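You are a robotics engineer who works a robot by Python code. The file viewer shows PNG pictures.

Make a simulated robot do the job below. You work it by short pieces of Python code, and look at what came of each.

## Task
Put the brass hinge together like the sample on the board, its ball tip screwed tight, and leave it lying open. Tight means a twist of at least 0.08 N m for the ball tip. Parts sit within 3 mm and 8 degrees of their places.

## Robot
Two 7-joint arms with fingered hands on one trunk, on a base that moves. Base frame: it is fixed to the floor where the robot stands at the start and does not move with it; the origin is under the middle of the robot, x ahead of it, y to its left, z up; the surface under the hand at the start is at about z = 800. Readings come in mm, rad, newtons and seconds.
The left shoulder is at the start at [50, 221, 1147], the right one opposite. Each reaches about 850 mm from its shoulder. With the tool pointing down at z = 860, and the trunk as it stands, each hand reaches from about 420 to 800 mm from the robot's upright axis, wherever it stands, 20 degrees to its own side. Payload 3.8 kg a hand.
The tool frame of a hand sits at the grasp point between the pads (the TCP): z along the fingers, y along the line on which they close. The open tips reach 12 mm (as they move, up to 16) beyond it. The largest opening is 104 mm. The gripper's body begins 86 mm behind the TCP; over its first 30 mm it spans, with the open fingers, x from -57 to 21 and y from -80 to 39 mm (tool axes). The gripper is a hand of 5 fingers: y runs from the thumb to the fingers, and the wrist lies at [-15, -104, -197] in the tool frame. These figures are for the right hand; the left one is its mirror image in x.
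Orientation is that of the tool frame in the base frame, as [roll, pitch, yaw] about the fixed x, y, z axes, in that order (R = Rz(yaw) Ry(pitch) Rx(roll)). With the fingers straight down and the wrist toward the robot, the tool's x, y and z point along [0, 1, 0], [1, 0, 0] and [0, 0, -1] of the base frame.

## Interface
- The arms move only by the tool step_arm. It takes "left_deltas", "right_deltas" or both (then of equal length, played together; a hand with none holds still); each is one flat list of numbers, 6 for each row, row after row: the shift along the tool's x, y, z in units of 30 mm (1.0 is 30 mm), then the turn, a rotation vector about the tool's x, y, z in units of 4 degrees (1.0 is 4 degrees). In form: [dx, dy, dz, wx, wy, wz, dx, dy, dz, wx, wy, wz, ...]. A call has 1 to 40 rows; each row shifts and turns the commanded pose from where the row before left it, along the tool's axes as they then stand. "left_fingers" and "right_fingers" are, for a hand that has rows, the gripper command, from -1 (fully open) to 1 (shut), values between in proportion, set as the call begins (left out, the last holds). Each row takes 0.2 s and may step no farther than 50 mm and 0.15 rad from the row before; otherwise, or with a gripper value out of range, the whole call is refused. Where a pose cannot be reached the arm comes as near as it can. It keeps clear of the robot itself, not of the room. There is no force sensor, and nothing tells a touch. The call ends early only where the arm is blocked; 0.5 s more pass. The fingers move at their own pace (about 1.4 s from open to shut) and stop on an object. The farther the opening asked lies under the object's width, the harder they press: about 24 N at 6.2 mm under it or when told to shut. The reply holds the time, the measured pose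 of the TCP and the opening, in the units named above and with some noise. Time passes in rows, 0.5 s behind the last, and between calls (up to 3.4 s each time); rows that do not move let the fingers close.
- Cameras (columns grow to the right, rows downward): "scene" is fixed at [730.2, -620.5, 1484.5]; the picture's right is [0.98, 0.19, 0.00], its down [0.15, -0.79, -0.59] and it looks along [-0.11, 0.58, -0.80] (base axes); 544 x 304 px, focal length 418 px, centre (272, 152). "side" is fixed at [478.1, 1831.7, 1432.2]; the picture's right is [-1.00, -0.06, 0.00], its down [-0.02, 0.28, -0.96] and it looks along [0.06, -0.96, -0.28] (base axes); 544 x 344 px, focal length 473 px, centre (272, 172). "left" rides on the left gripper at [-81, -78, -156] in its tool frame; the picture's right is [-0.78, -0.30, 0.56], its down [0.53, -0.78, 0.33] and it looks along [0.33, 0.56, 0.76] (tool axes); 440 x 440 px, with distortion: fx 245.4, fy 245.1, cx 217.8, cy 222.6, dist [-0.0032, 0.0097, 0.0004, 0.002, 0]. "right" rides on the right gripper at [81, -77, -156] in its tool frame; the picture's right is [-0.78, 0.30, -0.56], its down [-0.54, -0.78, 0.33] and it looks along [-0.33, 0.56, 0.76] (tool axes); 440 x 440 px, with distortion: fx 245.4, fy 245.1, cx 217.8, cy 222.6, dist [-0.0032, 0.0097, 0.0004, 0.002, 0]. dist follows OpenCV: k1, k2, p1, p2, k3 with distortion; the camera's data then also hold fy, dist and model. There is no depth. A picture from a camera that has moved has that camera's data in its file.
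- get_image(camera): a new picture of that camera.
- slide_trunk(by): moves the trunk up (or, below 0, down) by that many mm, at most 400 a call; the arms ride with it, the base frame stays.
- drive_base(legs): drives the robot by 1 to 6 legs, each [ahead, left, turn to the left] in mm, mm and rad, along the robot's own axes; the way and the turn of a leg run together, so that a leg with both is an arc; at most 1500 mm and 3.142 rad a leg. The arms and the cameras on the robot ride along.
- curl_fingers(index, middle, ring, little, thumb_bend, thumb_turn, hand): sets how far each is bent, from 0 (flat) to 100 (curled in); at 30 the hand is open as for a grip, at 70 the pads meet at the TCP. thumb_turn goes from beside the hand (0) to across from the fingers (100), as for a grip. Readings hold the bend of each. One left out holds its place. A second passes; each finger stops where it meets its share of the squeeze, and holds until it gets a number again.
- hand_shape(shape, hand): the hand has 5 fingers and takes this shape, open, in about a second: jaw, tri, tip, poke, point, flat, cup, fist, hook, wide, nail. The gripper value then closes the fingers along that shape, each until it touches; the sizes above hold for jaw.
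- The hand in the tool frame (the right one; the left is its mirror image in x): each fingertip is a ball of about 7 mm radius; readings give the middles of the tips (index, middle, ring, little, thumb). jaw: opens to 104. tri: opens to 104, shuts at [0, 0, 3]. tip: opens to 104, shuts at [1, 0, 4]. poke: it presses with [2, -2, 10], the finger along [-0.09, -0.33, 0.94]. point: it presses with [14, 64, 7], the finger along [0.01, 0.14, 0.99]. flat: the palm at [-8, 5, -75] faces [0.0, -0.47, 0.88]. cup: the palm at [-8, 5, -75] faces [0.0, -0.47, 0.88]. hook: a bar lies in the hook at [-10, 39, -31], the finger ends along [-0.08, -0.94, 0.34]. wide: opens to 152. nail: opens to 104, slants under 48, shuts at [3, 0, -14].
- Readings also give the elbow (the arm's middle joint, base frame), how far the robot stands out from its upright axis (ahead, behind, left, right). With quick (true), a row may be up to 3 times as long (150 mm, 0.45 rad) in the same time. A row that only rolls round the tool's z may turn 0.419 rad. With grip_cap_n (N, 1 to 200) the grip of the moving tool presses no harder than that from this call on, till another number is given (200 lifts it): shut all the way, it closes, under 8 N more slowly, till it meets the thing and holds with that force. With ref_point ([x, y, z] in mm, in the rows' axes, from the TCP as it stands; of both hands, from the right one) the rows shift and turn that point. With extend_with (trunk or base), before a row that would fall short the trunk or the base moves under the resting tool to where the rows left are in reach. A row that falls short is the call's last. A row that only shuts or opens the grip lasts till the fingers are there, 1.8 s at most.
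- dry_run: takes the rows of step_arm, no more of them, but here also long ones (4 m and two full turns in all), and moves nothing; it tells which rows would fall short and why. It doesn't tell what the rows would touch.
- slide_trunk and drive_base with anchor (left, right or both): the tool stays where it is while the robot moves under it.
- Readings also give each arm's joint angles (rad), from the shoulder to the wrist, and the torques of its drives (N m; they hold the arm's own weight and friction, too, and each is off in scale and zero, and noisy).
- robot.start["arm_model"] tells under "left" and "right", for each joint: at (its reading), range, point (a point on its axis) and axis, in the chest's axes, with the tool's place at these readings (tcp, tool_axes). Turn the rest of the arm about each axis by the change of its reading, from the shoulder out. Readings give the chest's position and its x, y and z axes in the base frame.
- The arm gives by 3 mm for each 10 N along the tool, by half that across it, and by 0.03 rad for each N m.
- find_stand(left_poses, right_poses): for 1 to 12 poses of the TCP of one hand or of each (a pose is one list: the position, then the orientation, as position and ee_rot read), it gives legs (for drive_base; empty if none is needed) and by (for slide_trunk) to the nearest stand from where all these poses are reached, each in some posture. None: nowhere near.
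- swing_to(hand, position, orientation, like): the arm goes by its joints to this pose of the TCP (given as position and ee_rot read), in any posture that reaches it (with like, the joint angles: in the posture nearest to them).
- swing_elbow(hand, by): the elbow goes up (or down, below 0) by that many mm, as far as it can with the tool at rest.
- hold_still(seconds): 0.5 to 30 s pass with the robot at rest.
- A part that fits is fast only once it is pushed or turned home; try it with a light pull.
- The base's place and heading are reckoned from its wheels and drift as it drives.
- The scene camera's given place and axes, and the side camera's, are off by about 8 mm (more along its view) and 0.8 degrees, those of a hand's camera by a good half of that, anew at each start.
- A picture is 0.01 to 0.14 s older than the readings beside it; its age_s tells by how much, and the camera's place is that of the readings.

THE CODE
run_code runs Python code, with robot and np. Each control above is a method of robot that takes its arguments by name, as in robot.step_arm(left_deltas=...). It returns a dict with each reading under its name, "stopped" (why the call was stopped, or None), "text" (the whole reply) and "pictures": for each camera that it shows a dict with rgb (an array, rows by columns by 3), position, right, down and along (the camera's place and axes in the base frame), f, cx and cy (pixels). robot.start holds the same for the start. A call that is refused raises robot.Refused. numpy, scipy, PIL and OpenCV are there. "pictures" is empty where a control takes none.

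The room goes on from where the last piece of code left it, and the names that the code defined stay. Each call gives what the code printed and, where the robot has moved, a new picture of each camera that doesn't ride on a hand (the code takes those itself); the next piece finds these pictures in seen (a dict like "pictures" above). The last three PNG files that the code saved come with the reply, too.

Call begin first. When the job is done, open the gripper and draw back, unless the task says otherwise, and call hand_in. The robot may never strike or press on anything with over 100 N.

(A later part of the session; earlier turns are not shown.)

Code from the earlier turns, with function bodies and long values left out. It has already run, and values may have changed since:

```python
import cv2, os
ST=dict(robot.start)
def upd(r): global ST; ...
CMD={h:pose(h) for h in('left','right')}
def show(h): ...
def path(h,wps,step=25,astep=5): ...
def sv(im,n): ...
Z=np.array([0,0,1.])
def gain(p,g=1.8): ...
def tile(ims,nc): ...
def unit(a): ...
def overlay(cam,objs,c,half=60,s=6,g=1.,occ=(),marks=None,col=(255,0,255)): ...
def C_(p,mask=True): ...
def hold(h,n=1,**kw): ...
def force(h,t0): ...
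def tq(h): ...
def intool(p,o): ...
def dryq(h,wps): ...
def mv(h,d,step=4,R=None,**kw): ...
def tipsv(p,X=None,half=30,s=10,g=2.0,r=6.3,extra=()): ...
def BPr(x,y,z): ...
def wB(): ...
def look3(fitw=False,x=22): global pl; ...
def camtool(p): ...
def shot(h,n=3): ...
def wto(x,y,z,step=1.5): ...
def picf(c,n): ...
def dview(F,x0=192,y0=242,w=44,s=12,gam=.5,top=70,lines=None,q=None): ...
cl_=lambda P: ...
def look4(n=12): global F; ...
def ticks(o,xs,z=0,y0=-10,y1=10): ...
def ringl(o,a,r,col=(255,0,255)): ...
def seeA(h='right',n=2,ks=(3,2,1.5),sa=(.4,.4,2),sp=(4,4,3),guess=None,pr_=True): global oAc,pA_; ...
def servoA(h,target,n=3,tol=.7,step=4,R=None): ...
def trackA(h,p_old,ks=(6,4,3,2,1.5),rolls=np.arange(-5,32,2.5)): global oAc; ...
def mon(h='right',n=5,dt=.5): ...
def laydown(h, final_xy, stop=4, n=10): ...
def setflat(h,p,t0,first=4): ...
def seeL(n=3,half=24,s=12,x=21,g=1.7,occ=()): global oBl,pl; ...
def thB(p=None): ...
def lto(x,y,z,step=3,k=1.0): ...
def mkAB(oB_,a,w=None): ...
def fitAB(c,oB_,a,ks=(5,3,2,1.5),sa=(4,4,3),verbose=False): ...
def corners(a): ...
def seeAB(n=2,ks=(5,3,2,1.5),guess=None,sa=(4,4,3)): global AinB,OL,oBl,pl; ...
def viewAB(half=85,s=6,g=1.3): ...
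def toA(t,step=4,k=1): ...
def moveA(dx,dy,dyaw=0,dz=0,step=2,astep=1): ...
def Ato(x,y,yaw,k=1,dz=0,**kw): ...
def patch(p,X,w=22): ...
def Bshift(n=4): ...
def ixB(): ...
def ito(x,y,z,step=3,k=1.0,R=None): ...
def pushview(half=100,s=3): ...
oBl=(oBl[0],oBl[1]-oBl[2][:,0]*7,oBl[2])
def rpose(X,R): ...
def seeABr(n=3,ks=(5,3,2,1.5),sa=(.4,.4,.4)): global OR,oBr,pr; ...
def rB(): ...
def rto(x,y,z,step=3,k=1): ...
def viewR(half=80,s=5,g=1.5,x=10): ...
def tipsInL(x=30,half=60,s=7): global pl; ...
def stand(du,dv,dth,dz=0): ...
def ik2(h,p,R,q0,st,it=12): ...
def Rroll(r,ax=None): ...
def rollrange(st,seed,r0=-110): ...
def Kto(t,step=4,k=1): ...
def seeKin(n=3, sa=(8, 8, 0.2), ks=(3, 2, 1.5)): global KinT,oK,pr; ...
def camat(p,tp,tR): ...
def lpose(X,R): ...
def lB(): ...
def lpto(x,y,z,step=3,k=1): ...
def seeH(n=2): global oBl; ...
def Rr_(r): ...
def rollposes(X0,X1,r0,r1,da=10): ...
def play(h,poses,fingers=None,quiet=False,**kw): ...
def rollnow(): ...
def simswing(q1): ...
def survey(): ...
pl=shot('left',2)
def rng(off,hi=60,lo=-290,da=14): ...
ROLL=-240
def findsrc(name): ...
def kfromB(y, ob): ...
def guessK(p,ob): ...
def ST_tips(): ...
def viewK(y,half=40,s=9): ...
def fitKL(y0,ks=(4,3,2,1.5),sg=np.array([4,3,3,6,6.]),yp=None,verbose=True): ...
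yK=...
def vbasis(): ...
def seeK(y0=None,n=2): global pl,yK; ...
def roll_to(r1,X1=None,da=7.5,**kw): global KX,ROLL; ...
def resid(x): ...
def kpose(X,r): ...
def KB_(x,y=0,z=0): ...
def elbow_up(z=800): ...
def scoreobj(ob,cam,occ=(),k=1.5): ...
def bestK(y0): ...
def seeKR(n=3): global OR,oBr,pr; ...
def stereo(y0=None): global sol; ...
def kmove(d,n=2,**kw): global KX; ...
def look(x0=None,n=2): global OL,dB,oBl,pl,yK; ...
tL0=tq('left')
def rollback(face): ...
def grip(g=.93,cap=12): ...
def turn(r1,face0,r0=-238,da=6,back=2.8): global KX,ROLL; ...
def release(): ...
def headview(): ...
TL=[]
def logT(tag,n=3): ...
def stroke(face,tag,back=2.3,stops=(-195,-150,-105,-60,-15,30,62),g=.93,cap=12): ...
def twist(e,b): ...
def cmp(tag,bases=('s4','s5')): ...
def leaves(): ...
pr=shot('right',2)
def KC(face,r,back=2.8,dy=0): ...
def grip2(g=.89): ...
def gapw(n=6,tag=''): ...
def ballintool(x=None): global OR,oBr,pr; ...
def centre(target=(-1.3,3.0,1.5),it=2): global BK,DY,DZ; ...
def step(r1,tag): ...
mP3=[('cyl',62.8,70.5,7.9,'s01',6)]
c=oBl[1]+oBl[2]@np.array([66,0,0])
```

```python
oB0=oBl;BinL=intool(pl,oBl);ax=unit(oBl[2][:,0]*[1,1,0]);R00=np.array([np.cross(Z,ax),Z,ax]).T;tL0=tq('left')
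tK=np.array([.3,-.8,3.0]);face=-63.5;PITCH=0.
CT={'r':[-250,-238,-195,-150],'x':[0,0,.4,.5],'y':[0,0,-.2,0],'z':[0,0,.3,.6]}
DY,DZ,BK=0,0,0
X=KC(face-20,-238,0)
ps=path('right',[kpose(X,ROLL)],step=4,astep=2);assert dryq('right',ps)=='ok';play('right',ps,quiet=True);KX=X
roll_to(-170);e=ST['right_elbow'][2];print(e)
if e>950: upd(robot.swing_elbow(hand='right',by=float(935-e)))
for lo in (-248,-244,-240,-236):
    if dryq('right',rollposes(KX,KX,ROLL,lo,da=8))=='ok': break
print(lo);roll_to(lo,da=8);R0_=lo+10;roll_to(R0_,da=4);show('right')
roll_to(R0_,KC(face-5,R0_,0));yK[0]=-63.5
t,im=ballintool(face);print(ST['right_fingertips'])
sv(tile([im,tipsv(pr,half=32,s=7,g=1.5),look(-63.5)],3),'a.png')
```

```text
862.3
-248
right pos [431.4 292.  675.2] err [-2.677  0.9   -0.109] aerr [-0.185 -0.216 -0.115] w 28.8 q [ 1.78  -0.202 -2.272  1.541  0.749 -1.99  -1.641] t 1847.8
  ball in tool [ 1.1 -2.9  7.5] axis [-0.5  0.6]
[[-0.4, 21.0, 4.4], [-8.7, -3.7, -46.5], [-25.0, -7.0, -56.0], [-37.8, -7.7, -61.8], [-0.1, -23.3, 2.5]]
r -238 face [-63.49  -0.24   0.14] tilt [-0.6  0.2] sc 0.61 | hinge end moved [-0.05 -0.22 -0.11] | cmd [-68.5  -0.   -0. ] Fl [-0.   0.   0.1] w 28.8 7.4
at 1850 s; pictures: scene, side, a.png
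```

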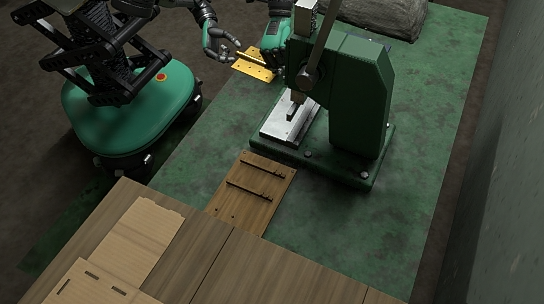

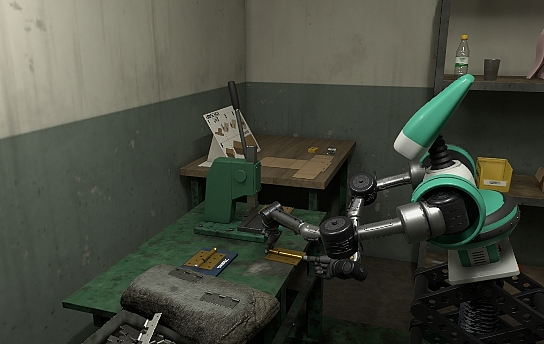

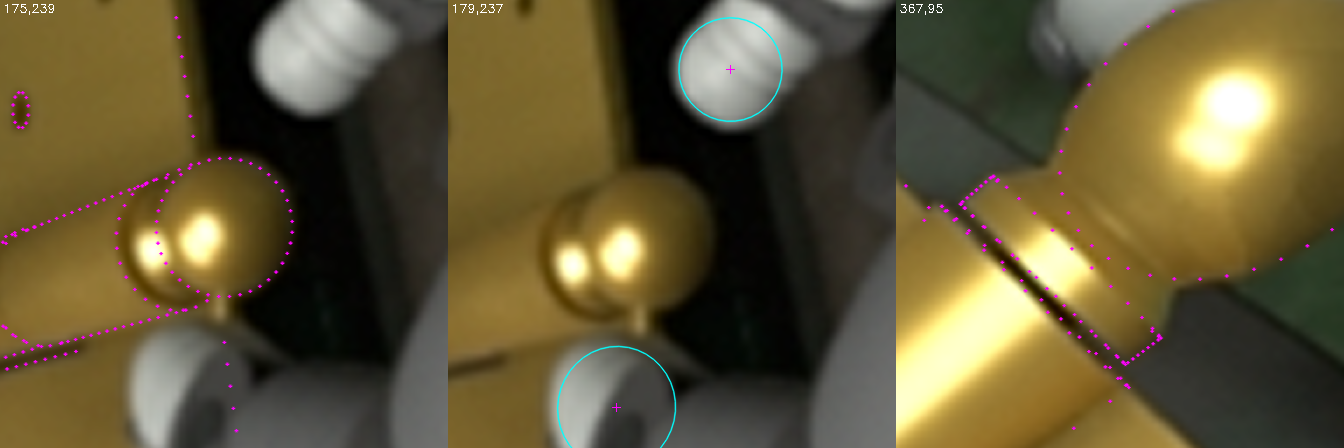

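```python
d=(CMD['right'][1]@(t-np.array([.3,-.8,2.0])))@oB0[2];print(d);DY+=d[1];DZ+=d[2];BK=5-d[0]
roll_to(-238,KC(face,-238,BK));roll_to(-248,da=5);roll_to(-238,da=5)
RS=list(range(-238,-189,6));TT=[]
for r1 in RS:
    if r1!=ROLL: turn(r1,face,back=BK,da=3)
    logT('b0');t,im=ballintool(face);TT.append(t)
print(np.array([(Rr_(r)@(t-np.array([.3,-.8,2.0])))@oB0[2] for r,t in zip(RS,TT)]).round(1))
```

```text
[5.486 1.313 1.786]
      tr [12.947 -2.413  5.213 -0.12  -0.51  -0.867 -0.1  ] tl [0.303 0.08  0.157] tips [[-0.4, 21.0], [-8.7, -3.7], [-0.1, -23.3]] ltips [[-0.2, 11.1, 4.2], [-0.1, -13.0, 3.0]]
  ball in tool [ 0.7 -1.   2.9] axis [-0.4  0.5]
      tr [12.953 -2.467  5.563  0.433 -0.56  -0.803 -0.09 ] tl [0.297 0.047 0.147] tips [[-0.4, 21.0], [-8.7, -3.7], [-0.1, -23.3]] ltips [[-1.0, 10.4, 3.7], [-0.1, -13.0, 3.0]]
  ball in tool [-0.4 -0.2  3.3] axis [-0.1  0.1]
      tr [12.95  -2.41   5.793  0.727 -0.603 -0.75  -0.083] tl [ 0.303 -0.003  0.16 ] tips [[-0.4, 21.0], [-8.7, -3.7], [-0.1, -23.3]] ltips [[-1.0, 10.4, 3.7], [-0.1, -13.0, 3.0]]
  ball in tool [0.1 0.  3.7] axis [-0.1  0.4]
      tr [12.907 -2.37   5.953  0.963 -0.613 -0.703 -0.077] tl [0.317 0.023 0.17 ] tips [[-0.4, 21.0], [-8.7, -3.7], [-0.1, -23.3]] ltips [[-1.0, 10.4, 3.7], [-0.1, -13.0, 3.0]]
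  ball in tool [-0.4  0.5  2.5] axis [0.1 0.1]
      tr [12.963 -2.383  6.08   1.09  -0.64  -0.657 -0.083] tl [0.327 0.023 0.173] tips [[-0.4, 21.0], [-8.7, -3.7], [-0.1, -23.3]] ltips [[-1.0, 10.4, 3.7], [-0.1, -13.0, 3.0]]
  ball in tool [0.2 0.3 1.5] axis [ 0.3 -0.1]
      tr [12.91  -2.237  6.197  1.313 -0.667 -0.603 -0.073] tl [0.273 0.107 0.147] tips [[-0.4, 21.0], [-8.7, -3.7], [-0.1, -23.3]] ltips [[-1.0, 10.4, 3.7], [-0.1, -13.0, 3.0]]
  ball in tool [0.1 1.1 0.7] axis [ 0.6 -0.6]
      tr [12.903 -2.04   6.303  1.453 -0.683 -0.547 -0.07 ] tl [0.27  0.113 0.133] tips [[-0.4, 21.0], [-8.7, -3.7], [-0.1, -23.3]] ltips [[-1.0, 10.4, 3.7], [-0.1, -13.0, 3.0]]
  ball in tool [-0.8  1.5  0.3] axis [ 0.5 -0.6]
      tr [12.917 -2.14   6.377  1.653 -0.717 -0.5   -0.067] tl [ 0.307 -0.087  0.187] tips [[-0.4, 21.0], [-8.7, -3.7], [-0.1, -23.3]] ltips [[-1.0, 10.4, 3.7], [0.0, -14.3, 2.6]]
  ball in tool [-0.4  1.3  0.7] axis [ 0.3 -0.7]
      tr [12.737 -1.88   6.49   1.87  -0.727 -0.433 -0.063] tl [ 0.313 -0.1    0.163] tips [[-0.4, 21.0], [-8.7, -3.7], [-0.1, -23.3]] ltips [[-1.0, 10.4, 3.7], [-1.0, -14.4, 2.3]]
  ball in tool [0.5 1.2 0.8] axis [ 0.8 -0.7]
[[ 0.9 -0.   0.4]
 [ 1.3 -0.  -0.9]
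 [ 1.7 -0.5 -0.7]
 [ 0.5 -0.3 -1.4]
 [-0.5 -0.5 -1. ]
 [-1.3 -0.7 -1.8]
 [-1.7  0.2 -2.5]
 [-1.3  0.1 -2.2]
 [-1.2 -0.6 -1.9]]
at 1877 s; pictures: scene, side
```

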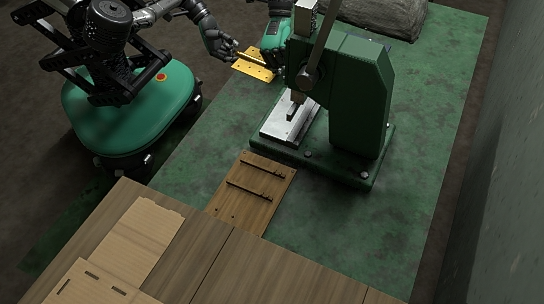

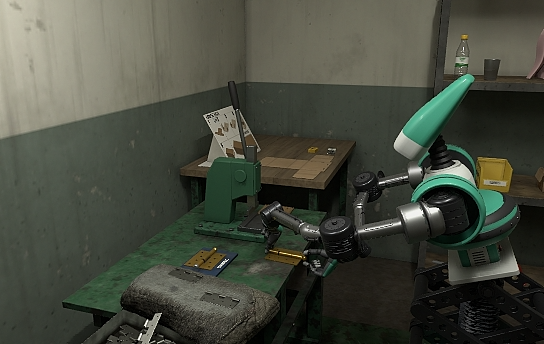

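```python
CT={'r':[-250,-238,-226,-214,-202,-190],'x':[.5,.5,.9,.2,-.5,-.5],'y':[0,0,-.3,-.5,-.3,-.5],'z':[.2,.2,-.5,-1.0,-1.7,-1.7]}
roll_to(-248,KC(face,-248,BK),da=8);roll_to(-238,KC(face,-238,BK),da=5)
t,im0=ballintool(face)
hold('right',3,fingers=0.62,grip_cap_n=8,quiet=True);hold('right',3,fingers=1,grip_cap_n=6,quiet=True);hold('right',3,fingers=1,grip_cap_n=24,quiet=True)
print(ST['right_width'],ST['right_fingertips'])
def tw(tag,base='b0'):
    logT(tag,n=2);e=TL[-1]
    for b in TL:
        if b['tag']==base and b['r']==e['r']:
            x,sd,dq=twist(e,b);print('   r',ROLL,'F',x[:3].round(1),'TWIST %.3f'%x[3],'dtau7 %.3f'%(e['tr'][6]-b['tr'][6]),'dq %.2f'%dq);return x[3]
tw('t1');t,im1=ballintool(face);im2=look()
sv(tile([im0,im1,im2],3),'a.png')
```

```text
ball in tool [-1.4  0.1  3.7] axis [-0.3 -0.2]
10.6 [[1.2, 12.0, 3.3], [-9.4, -1.4, -59.8], [-24.6, -3.8, -65.7], [-37.3, -5.4, -70.7], [0.0, -12.5, 1.8]]
      tr [12.73  -2.395  5.325 -0.155 -0.575 -0.495 -0.145] tl [ 0.27 -0.01  0.15] tips [[1.2, 12.0], [-8.8, -1.9], [-0.2, -12.9]] ltips [[-1.0, 10.4, 3.7], [-0.8, -13.3, 2.7]]
   r -238 F [ 1.1  0.9 -1.1] TWIST 0.027 dtau7 -0.045 dq 0.01
  ball in tool [-1.7 -0.8  4. ] axis [-0.3  0.3]
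r -238 face [-63.44  -0.05  -0.16] tilt [-0.6  0.2] sc 0.58 | hinge end moved [-0.2   0.21 -0.17] | cmd [-62.5   1.3   2. ] Fl [ 0.3 -0.2  0.2] w 10.4 7.3
at 1887 s; pictures: scene, side, a.png
```

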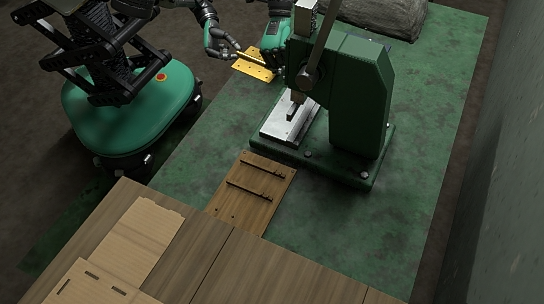

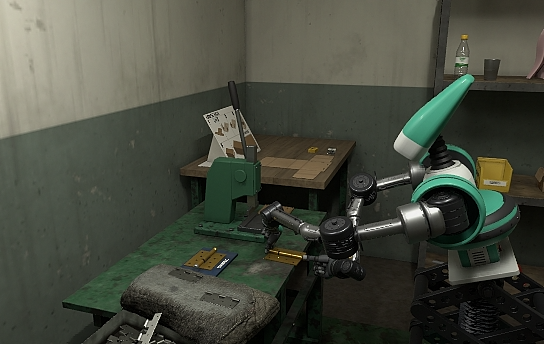

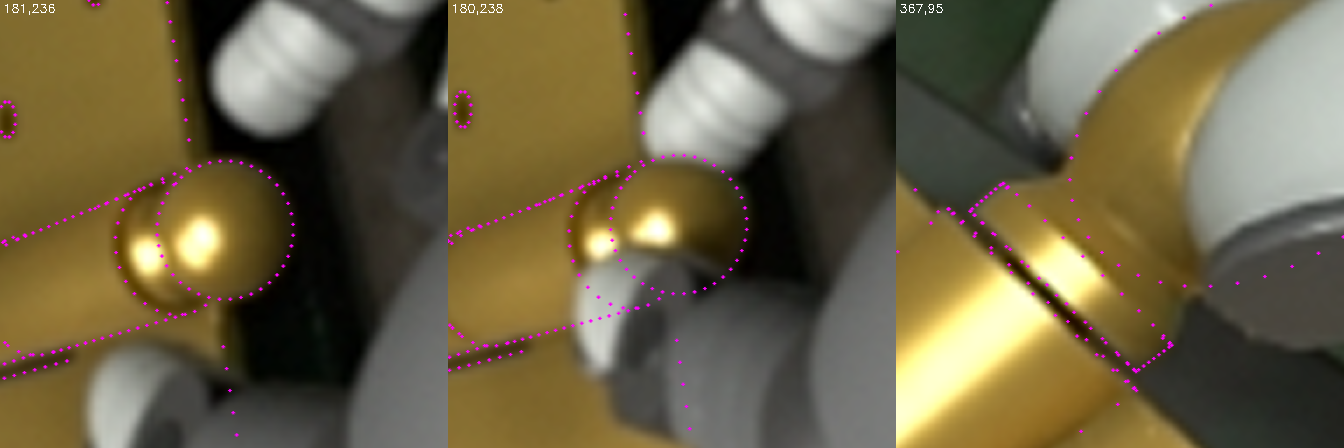

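```python
def rgrip():
    hold('right',3,fingers=1,grip_cap_n=6,quiet=True);hold('right',2,quiet=True);hold('right',3,fingers=1,grip_cap_n=24,quiet=True)
def ropen(g=.6):
    hold('right',2,fingers=1,grip_cap_n=4,quiet=True);hold('right',4,fingers=g,quiet=True)
ropen()
d=(CMD['right'][1]@np.array([-1.7,0,.5]))@oB0[2];DY+=d[1];DZ+=d[2];BK-=d[0];roll_to(-238,KC(face,-238,BK))
t,im0=ballintool(face);print('lat %.2f'%(t[0]*.89+t[2]*.46))
rgrip();print(ST['right_width'],ST['right_fingertips'])
tw('t1');t,im1=ballintool(face);print('lat %.2f'%(t[0]*.89+t[2]*.46));im2=look()
sv(tile([im0,im1,im2],3),'a.png')
```

```text
ball in tool [ 0.3 -0.3  3.1] axis [-0.3  0.2]
lat 1.73
9.3 [[0.7, 10.6, 4.3], [-8.7, -2.2, -59.0], [-25.0, -3.6, -64.6], [-36.6, -5.9, -69.8], [1.5, -11.8, 2.2]]
      tr [12.99  -2.59   5.405  0.34  -0.625 -0.97  -0.09 ] tl [0.245 0.065 0.14 ] tips [[0.7, 10.6], [-8.7, -2.2], [1.5, -11.8]] ltips [[-1.0, 10.4, 3.7], [-0.8, -13.3, 2.7]]
   r -238 F [-0.9  0.4  0.8] TWIST -0.003 dtau7 0.010 dq 0.02
  ball in tool [ 0.6 -0.8  2.4] axis [-0.3  0.3]
lat 1.61
r -238 face [-63.49  -0.41   0.05] tilt [-0.4  0.5] sc 0.60 | hinge end moved [-0.36  0.1  -0.38] | cmd [-62.    2.2   0.5] Fl [-0.4  0.5  1.2] w 9.3 7.3
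at 1896 s; pictures: scene, side, a.png
```

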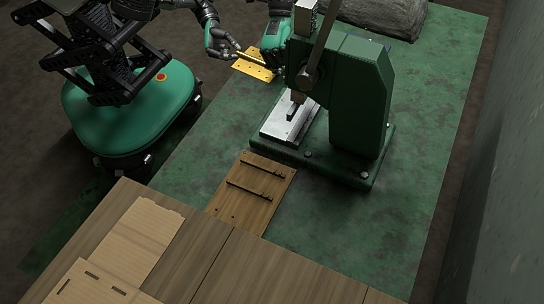

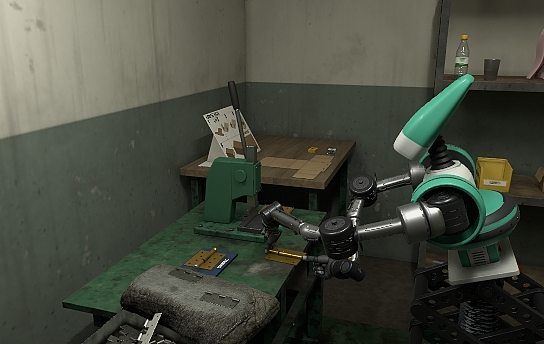

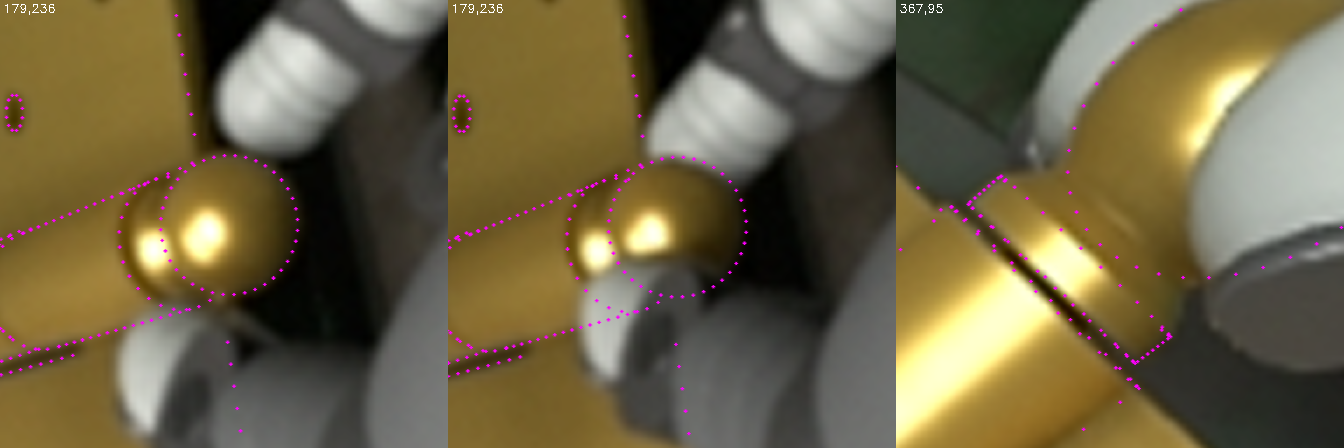

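```python
ims=[];dB0=dB.copy()
for r1 in RS[1:7]:
    turn(r1,face,back=BK,da=3);T1=tw('t1');t,im=ballintool(face);lat=t[0]*.89+t[2]*.46;print('     lat %.2f'%lat,'lw',ST['left_width'],'w',ST['right_width']);ims.append(im)
    if abs(lat-1.6)>2.2: print('drift');break
ims.append(gapw(n=3));ims.append(tipsv(pl,oBl[1]+oBl[2]@np.array([66,0,0]),half=32,s=7,g=2.2))
sv(tile(ims,4),'a.png')
```

```text
tr [12.65  -2.945  5.535  0.765 -0.54  -0.67  -0.1  ] tl [0.255 0.19  0.09 ] tips [[0.7, 10.6], [-8.7, -2.2], [0.4, -13.3]] ltips [[-1.0, 10.4, 3.7], [-0.8, -13.3, 2.7]]
   r -232 F [-0.7  0.6 -0.3] TWIST 0.011 dtau7 -0.010 dq 0.03
  ball in tool [ 0.6 -1.5  2.5] axis [-0.2  0.3]
     lat 1.70 lw 7.3 w 9.2
      tr [11.84  -3.15   5.475  1.335 -0.39  -0.155 -0.15 ] tl [0.235 0.175 0.1  ] tips [[0.9, 10.4], [-8.7, -2.2], [-0.8, -13.3]] ltips [[-1.0, 10.4, 3.7], [0.3, -12.9, 3.4]]
   r -226 F [-0.6  1.6 -2.3] TWIST 0.025 dtau7 -0.067 dq 0.02
  ball in tool [ 0.4 -1.5  2.7] axis [-0.3  0.3]
     lat 1.63 lw 7.6 w 9.2
      tr [12.45  -2.86   5.815  1.1   -0.565 -0.595 -0.05 ] tl [0.265 0.22  0.15 ] tips [[2.5, 10.1], [-8.7, -2.2], [-0.4, -13.2]] ltips [[-1.0, 10.4, 3.7], [0.2, -12.9, 2.5]]
   r -220 F [-0.6  0.4 -0.4] TWIST 0.036 dtau7 0.027 dq 0.02
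  ball in tool [ 0.8 -1.6  2.6] axis [-0.2  0.3]
     lat 1.94 lw 7.7 w 9.1
      tr [12.79  -2.735  6.145  1.345 -0.64  -0.59  -0.005] tl [0.28  0.34  0.135] tips [[2.5, 10.1], [-8.9, -2.9], [0.4, -13.4]] ltips [[-0.9, 11.1, 3.8], [0.4, -11.8, 2.1]]
   r -214 F [-0.7  0.2  0.1] TWIST 0.095 dtau7 0.078 dq 0.02
  ball in tool [ 0.5 -1.5  1.2] axis [0.1 0.1]
     lat 0.97 lw 7.5 w 8.3
      tr [12.655 -2.545  6.35   1.62  -0.705 -0.51   0.04 ] tl [0.29  0.345 0.15 ] tips [[2.5, 10.1], [-8.9, -2.9], [1.4, -12.9]] ltips [[-0.9, 11.1, 3.8], [0.4, -11.8, 2.1]]
   r -208 F [-0.7  0.2  0.2] TWIST 0.141 dtau7 0.113 dq 0.02
  ball in tool [ 1.1 -2.   2.7] axis [0.1 0.4]
     lat 2.24 lw 7.6 w 7.8
      tr [11.98  -2.725  6.115  2.5   -0.455 -0.4    0.06 ] tl [0.25  0.42  0.115] tips [[2.5, 10.1], [-8.9, -2.9], [1.4, -12.9]] ltips [[-0.9, 11.1, 3.8], [0.4, -11.8, 2.1]]
   r -202 F [-2.8  0.2 -0.1] TWIST 0.148 dtau7 0.130 dq 0.02
  ball in tool [ 1.4 -2.   3.1] axis [-0.3  0.3]
     lat 2.65 lw 7.5 w 8.0
r -202 face [-63.45  -0.38   0.12] tilt [-0.3  0.4] sc 0.54 | hinge end moved [-0.55 -0.6  -0.34] | cmd [-63.    1.9  -1.4] Fl [-1.4  1.2  1.1] w 8.0 7.5
 dark gap mm [0.83 0.83 0.89 0.82 0.8  0.74] mean 0.824
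at 1910 s; pictures: scene, side, a.png
```

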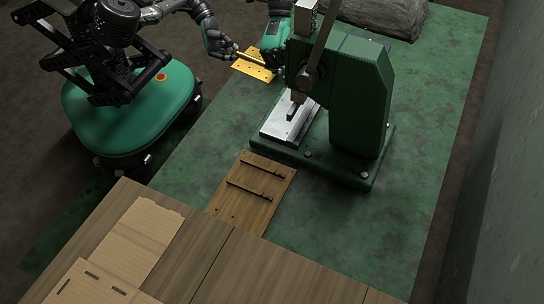

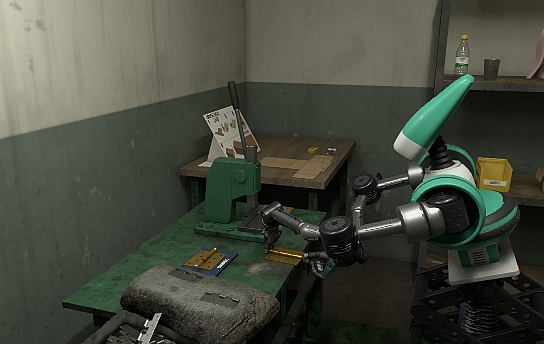

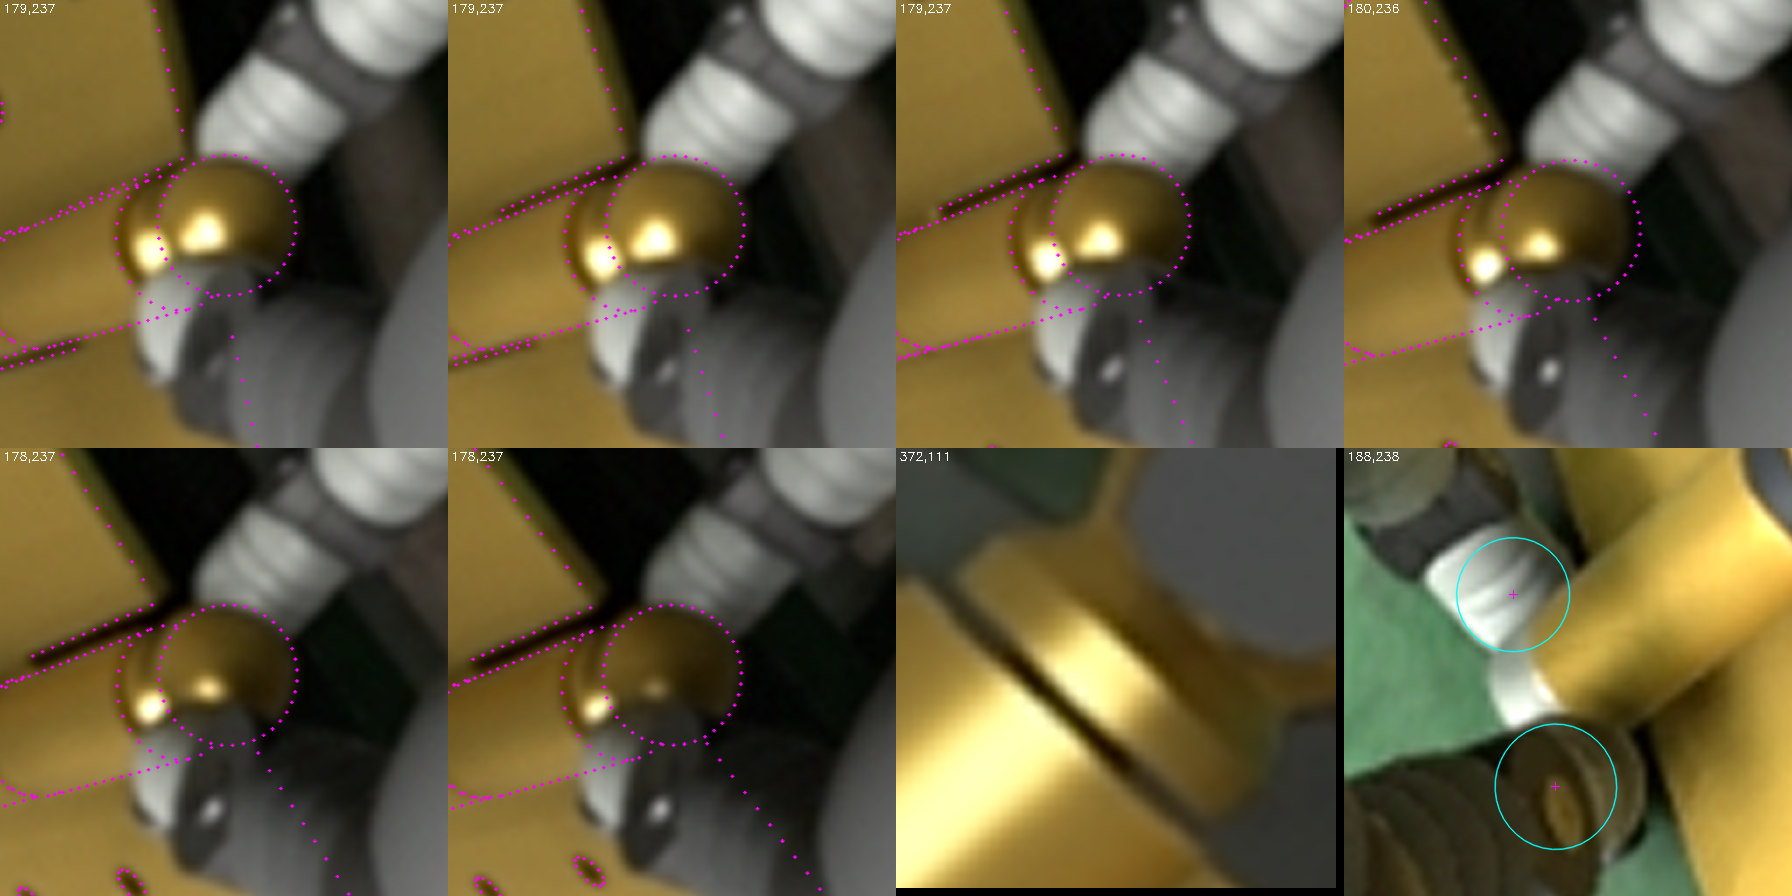

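```python
ims=[]
for r1 in RS[7:]:
    turn(r1,face,back=BK,da=3);T1=tw('t1');t,im=ballintool(face);lat=t[0]*.89+t[2]*.46;print('     lat %.2f'%lat,'lw',ST['left_width'],'w',ST['right_width']);ims.append(im)
    if abs(lat-1.6)>2.2: print('drift');break
ims.append(gapw(n=3));ims.append(tipsv(pl,oBl[1]+oBl[2]@np.array([66,0,0]),half=32,s=7,g=2.2))
sv(tile(ims,4),'a.png')
```

```text
tr [12.065 -2.135  5.995  2.215 -0.53  -0.475  0.055] tl [-0.595 -1.115  0.12 ] tips [[0.7, 10.3], [-8.9, -2.9], [9.1, -12.1]] ltips [[-2.4, 5.9, 3.8], [-1.1, -6.0, 1.7]]
   r -196 F [-1.7 -0.5 -0.3] TWIST 0.118 dtau7 0.122 dq 0.03
  ball in tool [ 3.8 -1.1  1.7] axis [0.  0.1]
     lat 4.18 lw 8.2 w 7.8
drift
r -196 face [-63.35   0.36  -0.2 ] tilt [0.2 0.1] sc 0.38 | hinge end moved [-1.4  -0.82 -0.46] | cmd [-63.    1.8  -1.4] Fl [-2.2 -1.1 11.6] w 7.8 8.2
 dark gap mm [0.67 0.69 0.7  0.85 0.79 0.77] mean 0.733
at 1913 s; pictures: scene, side, a.png
```

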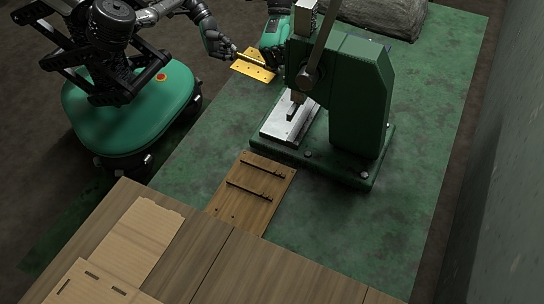

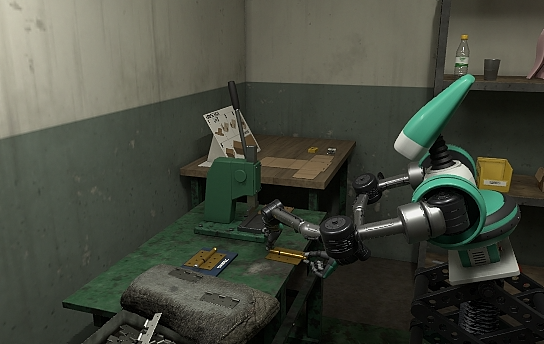

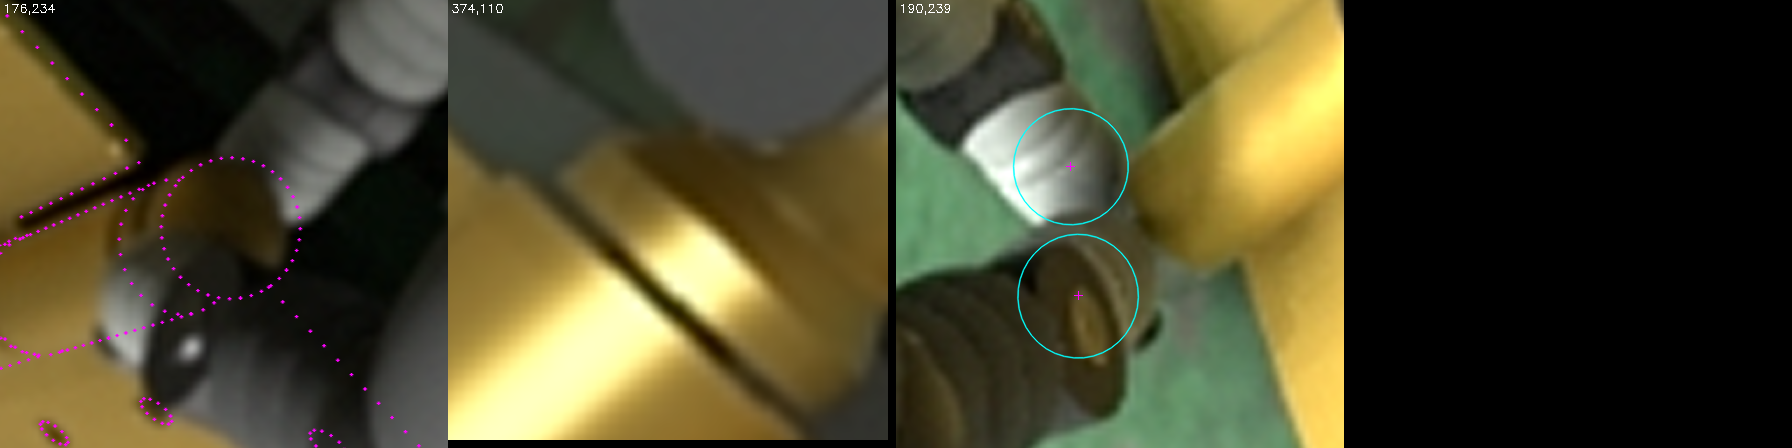

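```python
hold('right',3,fingers=1,grip_cap_n=4,quiet=True);hold('right',4,fingers=.45,quiet=True);hold('right',1,grip_cap_n=200,quiet=True);print(ST['right_fingertips'])
kmove([-25,0,0],n=6)
hold('left',2,fingers=1,grip_cap_n=3,quiet=True)
mv('left',Z*14,step=3);hold('left',4,fingers=.5,quiet=True);hold('left',1,grip_cap_n=200,quiet=True)
seeH(3);print(lB().round(1),force('left',tL0).round(1))
sv(tile([viewAB(180,2),cv2.resize(gain(pl,1.2)['rgb'],(720,720))],2),'a.png')
```

```text
[[0.3, 21.5, 4.8], [-8.2, -3.8, -46.8], [-25.0, -7.0, -56.1], [-35.9, -7.3, -61.9], [0.4, -22.7, 3.0]]
  B p [438.9  388.31 693.63] yaw -5.15 pitch -0.36 roll -0.47
  A in B [ 0.31 -0.21  0.77] washer [23.75 -0.26] | lead corners: washer end [20.81  8.01] B2 end [-26.24   7.38]
  tcp in A [69.1 -3.2  0.6] tips [[70.0, -22.6, -3.9], [60.8, 0.4, 47.9], [70.8, 17.4, -1.7]] w 25.1
[70.6 -1.7 -2.6] [-1.   0.3 -4.1]
at 1924 s; pictures: scene, side, a.png
```

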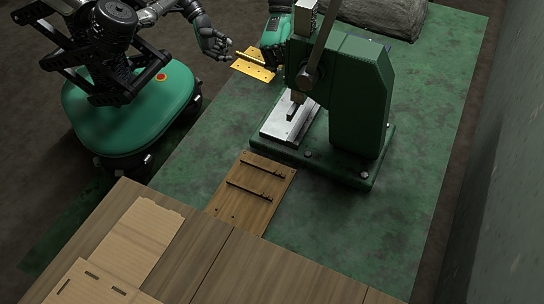

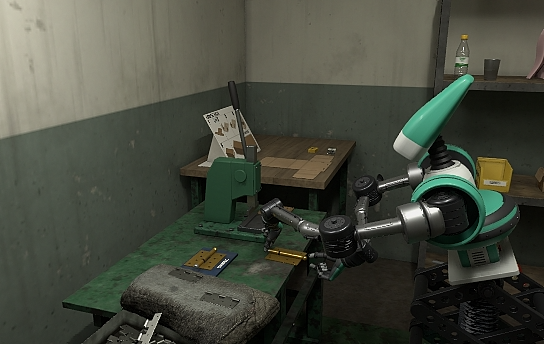

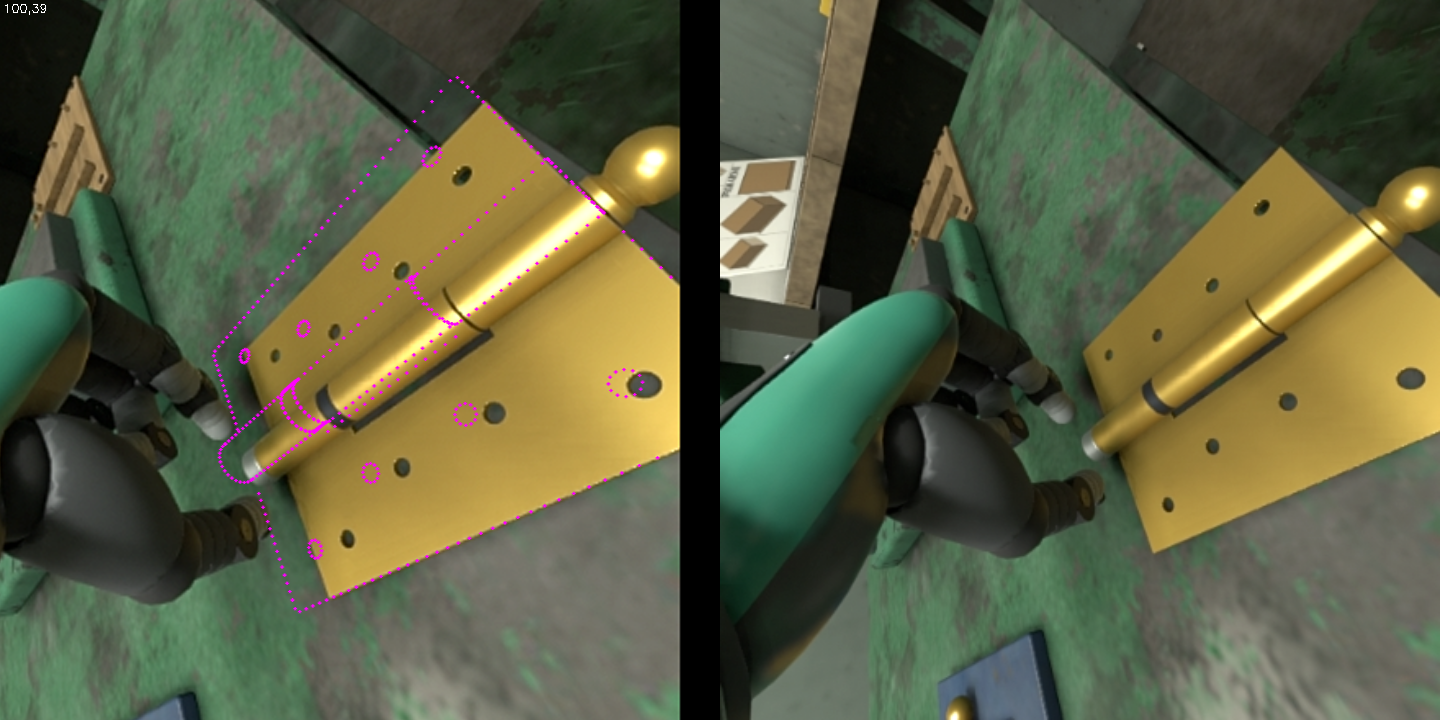

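```python
oBl=oB0;AinB=np.array([.5,-.15,.8]);seeAB(n=2,ks=(8,6,4,3,2,1.5),sa=(.3,.3,.3));print(lB().round(1))
im0=viewAB(180,2)
lpto(68.0,0,10,step=2);seeAB(n=2,ks=(6,4,3,2,1.5),sa=(.3,.3,.3));print(lB().round(1));tL1=tq('left')
lpto(68.0,0,3,step=2);seeAB(n=2,ks=(6,4,3,2,1.5),sa=(.3,.3,.3));print(lB().round(1),force('left',tL1).round(1))
sv(tile([im0,viewAB(180,2)],2),'a.png')
```

```text
B p [438.69 386.34 676.52] yaw -5.25 pitch -0.02 roll -0.37
  A in B [ 0.43 -0.22  0.29] washer [23.88 -0.18] | lead corners: washer end [20.99  7.83] B2 end [-26.06   7.6 ]
  tcp in A [69.1 -0.6 17.2] tips [[70.1, -20.0, 12.7], [61.0, 3.0, 64.5], [70.5, 20.0, 14.9]] w 25.1
[70.6  0.3 14.1]
  B p [439.67 386.07 677.79] yaw -5.09 pitch -0.01 roll -0.36
  A in B [ 0.46 -0.24  0.08] washer [23.9  -0.21] | lead corners: washer end [21.05  7.74] B2 end [-26.     7.67]
  tcp in A [65.8 -0.4 13.7] tips [[66.9, -19.8, 9.2], [57.7, 3.2, 61.0], [67.2, 20.2, 11.4]] w 25.1
[67.4  0.2 10.5]
  B p [439.62 385.42 676.7 ] yaw -5.01 pitch 0.05 roll -0.27
  A in B [ 0.44 -0.24  0.03] washer [23.86 -0.21] | lead corners: washer end [21.04  7.71] B2 end [-26.01   7.69]
  tcp in A [66.7 -0.1  5.3] tips [[67.8, -19.4, 0.8], [58.6, 3.5, 52.6], [68.0, 20.5, 2.9]] w 25.1
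[68.2  0.5  2.1] [-0.2  0.4  0.6]
at 1928 s; pictures: scene, side, a.png
```

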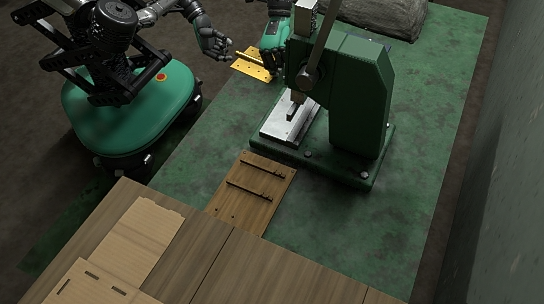

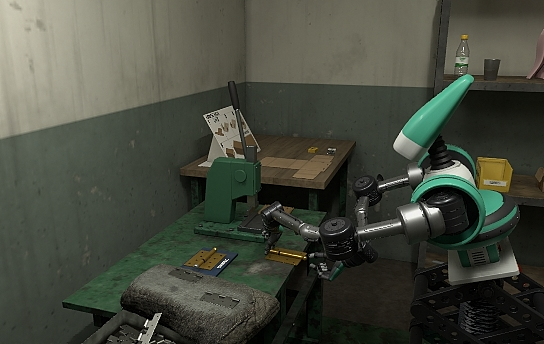

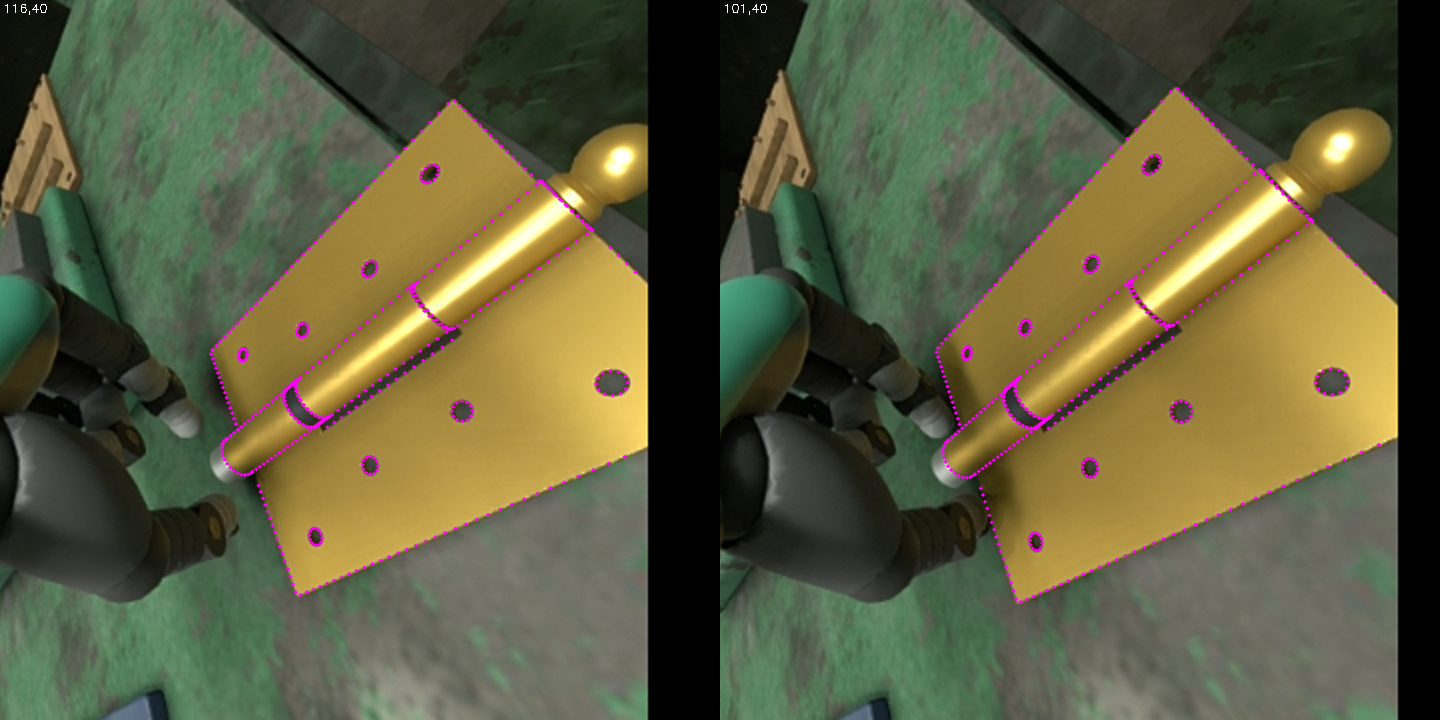

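```python
mv('left',-Z*2.5,step=1)
hold('left',1,fingers=1,grip_cap_n=5,quiet=True);hold('left',3,quiet=True);hold('left',3,fingers=1,grip_cap_n=12,quiet=True);seeAB(n=2,sa=(.3,.3,.3));print(lB().round(1),force('left',tL1).round(1))
hold('left',4,fingers=1,grip_cap_n=24,quiet=True);seeAB(n=3,sa=(.3,.3,.3));print(lB().round(1),force('left',tL1).round(1))
tL0=tq('left');oB0=oBl;BinL=intool(pl,oBl)
X=KC(face-12,-238,BK);roll_to(ROLL,X);roll_to(-248,da=8);roll_to(-238,da=4);roll_to(-238,KC(face-3,-238,BK));show('right')
t,im0=ballintool(face)
d=(CMD['right'][1]@(t-np.array([.5,-.8,2.3])))@oB0[2];print(d);DY+=d[1];DZ+=d[2];BK+=3-d[0]
roll_to(-238,KC(face,-238,BK));hold('right',3,fingers=0.6,grip_cap_n=8,quiet=True);t,im1=ballintool(face);print('lat %.2f'%(t[0]*.89+t[2]*.46))
sv(tile([im0,im1,tipsv(pl,oBl[1]+oBl[2]@np.array([66,0,0]),half=32,s=7,g=2.2)],3),'a.png')
```

```text
B p [438.82 386.59 676.19] yaw -4.43 pitch 0.15 roll -0.18
  A in B [0.53 0.01 0.11] washer [23.86  0.1 ] | lead corners: washer end [21.11  8.  ] B2 end [-25.94   7.9 ]
  tcp in A [66.7 -3.1  5.5] tips [[67.4, -12.4, 0.6], [56.1, -0.5, 63.4], [66.7, 11.8, 2.9]] w 5.6
[68.4 -2.2  2.4] [-0.6 -0.6  6.4]
  B p [438.8  386.37 676.09] yaw -4.56 pitch 0.18 roll -0.25
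  A in B [0.53 0.12 0.2 ] washer [23.84  0.17] | lead corners: washer end [21.1   8.14] B2 end [-25.95   7.97]
  tcp in A [66.8 -3.3  5.6] tips [[67.5, -12.7, 0.7], [54.4, -1.5, 62.3], [66.8, 11.6, 3.0]] w 3.5
[68.5 -2.2  2.4] [-0.3 -1.2  6.7]
right pos [446.8 287.8 673.9] err [-2.979  1.078 -0.521] aerr [-0.538 -0.179 -0.083] w 28.0 q [ 1.705 -0.145 -2.197  1.492  0.607 -2.007 -1.749] t 1939.2
  ball in tool [ 2.3 -0.1  7.2] axis [-0.4 -0.1]
[ 4.894 -1.634  1.141]
  ball in tool [ 0.6 -1.1  2. ] axis [-0.5 -0.1]
lat 1.42
at 1942 s; pictures: scene, side, a.png
```

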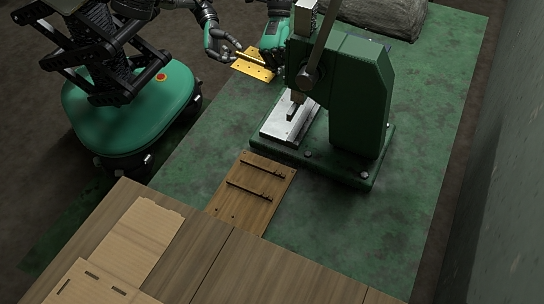

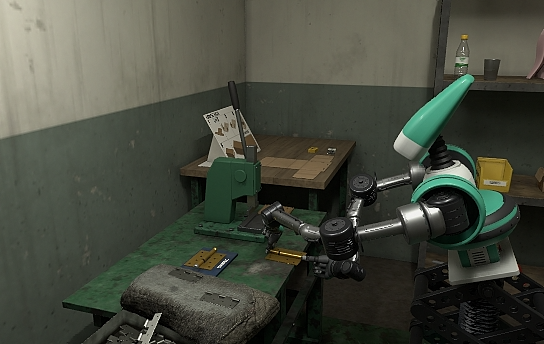

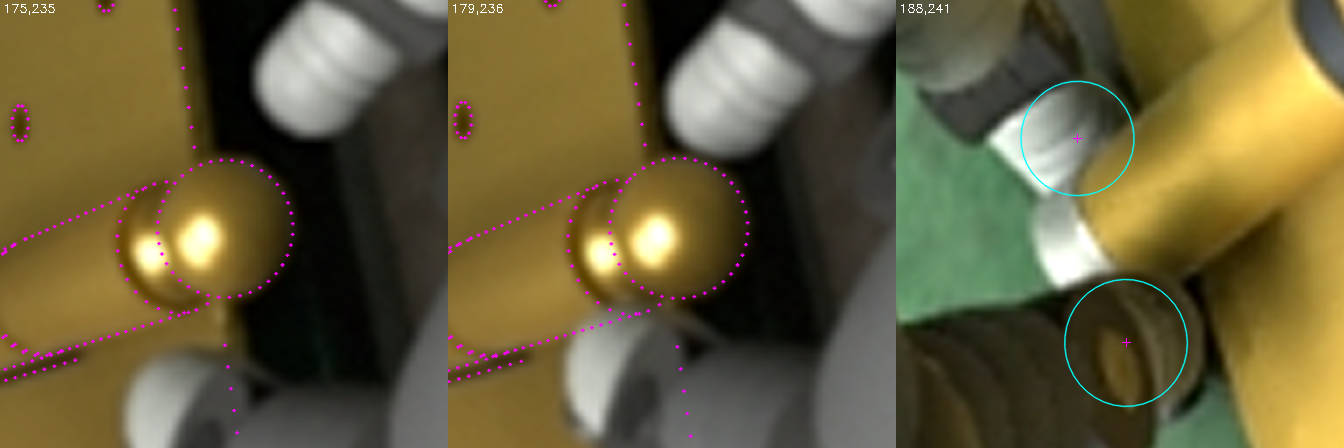

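```python
rgrip();tw('t2');ims=[]
for r1 in RS[1:7]:
    turn(r1,face,back=BK,da=3);T1=tw('t2');t,im=ballintool(face);lat=t[0]*.89+t[2]*.46;print('     lat %.2f'%lat,'lw',ST['left_width'],'w',ST['right_width']);ims.append(im)
    if abs(lat-1.6)>2.2 or T1>.135: print('stop');break
ims.append(gapw(n=3));ims.append(tipsv(pl,oBl[1]+oBl[2]@np.array([66,0,0]),half=32,s=7,g=2.2))
sv(tile(ims,4),'a.png')
```

```text
tr [12.58  -2.51   5.165  0.235 -0.435 -0.87  -0.105] tl [-0.16  -0.005  0.085] tips [[1.1, 11.4], [-9.2, -1.8], [-0.5, -12.4]] ltips [[-1.4, 9.4, 4.7], [-1.5, -15.3, 2.6]]
   r -238 F [-0.9  0.  -0.1] TWIST -0.010 dtau7 -0.005 dq 0.01
      tr [12.45  -2.8    5.46   0.81  -0.44  -0.685 -0.09 ] tl [-0.105  0.035  0.085] tips [[1.1, 11.4], [-9.2, -1.8], [-0.9, -11.9]] ltips [[-1.4, 9.4, 4.7], [-1.5, -15.3, 2.6]]
   r -232 F [-0.9  0.3 -0.6] TWIST 0.015 dtau7 0.000 dq 0.01
  ball in tool [ 0.3 -1.2  1.3] axis [-0.7 -0.3]
     lat 0.85 lw 3.0 w 9.3
      tr [10.905 -3.035  5.175  1.53  -0.045 -0.39  -0.115] tl [-0.16   0.11   0.095] tips [[1.1, 11.4], [-9.7, -2.2], [-1.6, -13.0]] ltips [[-1.4, 9.4, 4.7], [-0.3, -14.4, 2.4]]
   r -226 F [-2.5  0.3 -2.6] TWIST -0.005 dtau7 -0.032 dq 0.01
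  ball in tool [ 0.1 -1.5  1.9] axis [-0.4 -0. ]
     lat 1.00 lw 3.0 w 8.9
      tr [10.88  -2.33   5.13   1.65   0.045 -0.47  -0.035] tl [-0.145  0.18   0.04 ] tips [[1.4, 9.8], [-9.7, -2.2], [0.0, -12.8]] ltips [[-1.4, 9.4, 4.7], [-0.6, -14.5, 3.2]]
   r -220 F [-2.4 -0.7 -2.6] TWIST 0.042 dtau7 0.042 dq 0.01
  ball in tool [ 0.6 -1.4  2.1] axis [-0.5 -0.2]
     lat 1.50 lw 3.0 w 9.0
      tr [11.43  -2.63   5.615  2.075 -0.185 -0.575  0.025] tl [-0.145  0.345  0.015] tips [[1.0, 10.8], [-9.7, -2.2], [0.7, -12.8]] ltips [[-1.4, 9.4, 4.7], [0.7, -14.6, 3.1]]
   r -214 F [-3.1 -0.5 -1. ] TWIST 0.100 dtau7 0.108 dq 0.01
  ball in tool [ 0.4 -1.4  2.1] axis [-0.6 -0.3]
     lat 1.32 lw 3.0 w 9.0
      tr [10.455 -3.35   5.38   2.675  0.025 -0.01  -0.01 ] tl [-0.11   0.335  0.025] tips [[1.2, 10.3], [-9.7, -2.2], [-0.4, -13.0]] ltips [[-1.4, 9.4, 4.7], [0.7, -14.2, 2.7]]
   r -208 F [-3.6  1.  -2.9] TWIST 0.112 dtau7 0.063 dq 0.01
  ball in tool [ 1.  -1.5  2.3] axis [-0.7 -0.1]
     lat 2.01 lw 3.0 w 8.9
      tr [ 9.865 -2.875  5.04   2.655  0.265  0.035  0.075] tl [-0.08  0.35  0.05] tips [[1.7, 9.6], [-9.7, -2.2], [-0.4, -12.7]] ltips [[-1.4, 9.4, 4.7], [0.3, -14.2, 2.4]]
   r -202 F [-3.9  0.3 -3.9] TWIST 0.161 dtau7 0.145 dq 0.01
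  ball in tool [9.7 0.4 3.6] axis [-2.4 -1.1]
     lat 10.29 lw 3.1 w 8.3
stop
r -202 face [-63.51   0.18  -0.1 ] tilt [0.4 0.5] sc 0.18 | hinge end moved [0.22 0.53 0.65] | cmd [-61.1   0.3  -0.2] Fl [0.1 2.4 1.1] w 0.1 3.1
 dark gap mm [-0.02  0.01  0.01  0.01  0.01  0.  ] mean 0.005
at 1961 s; pictures: scene, side, a.png
```

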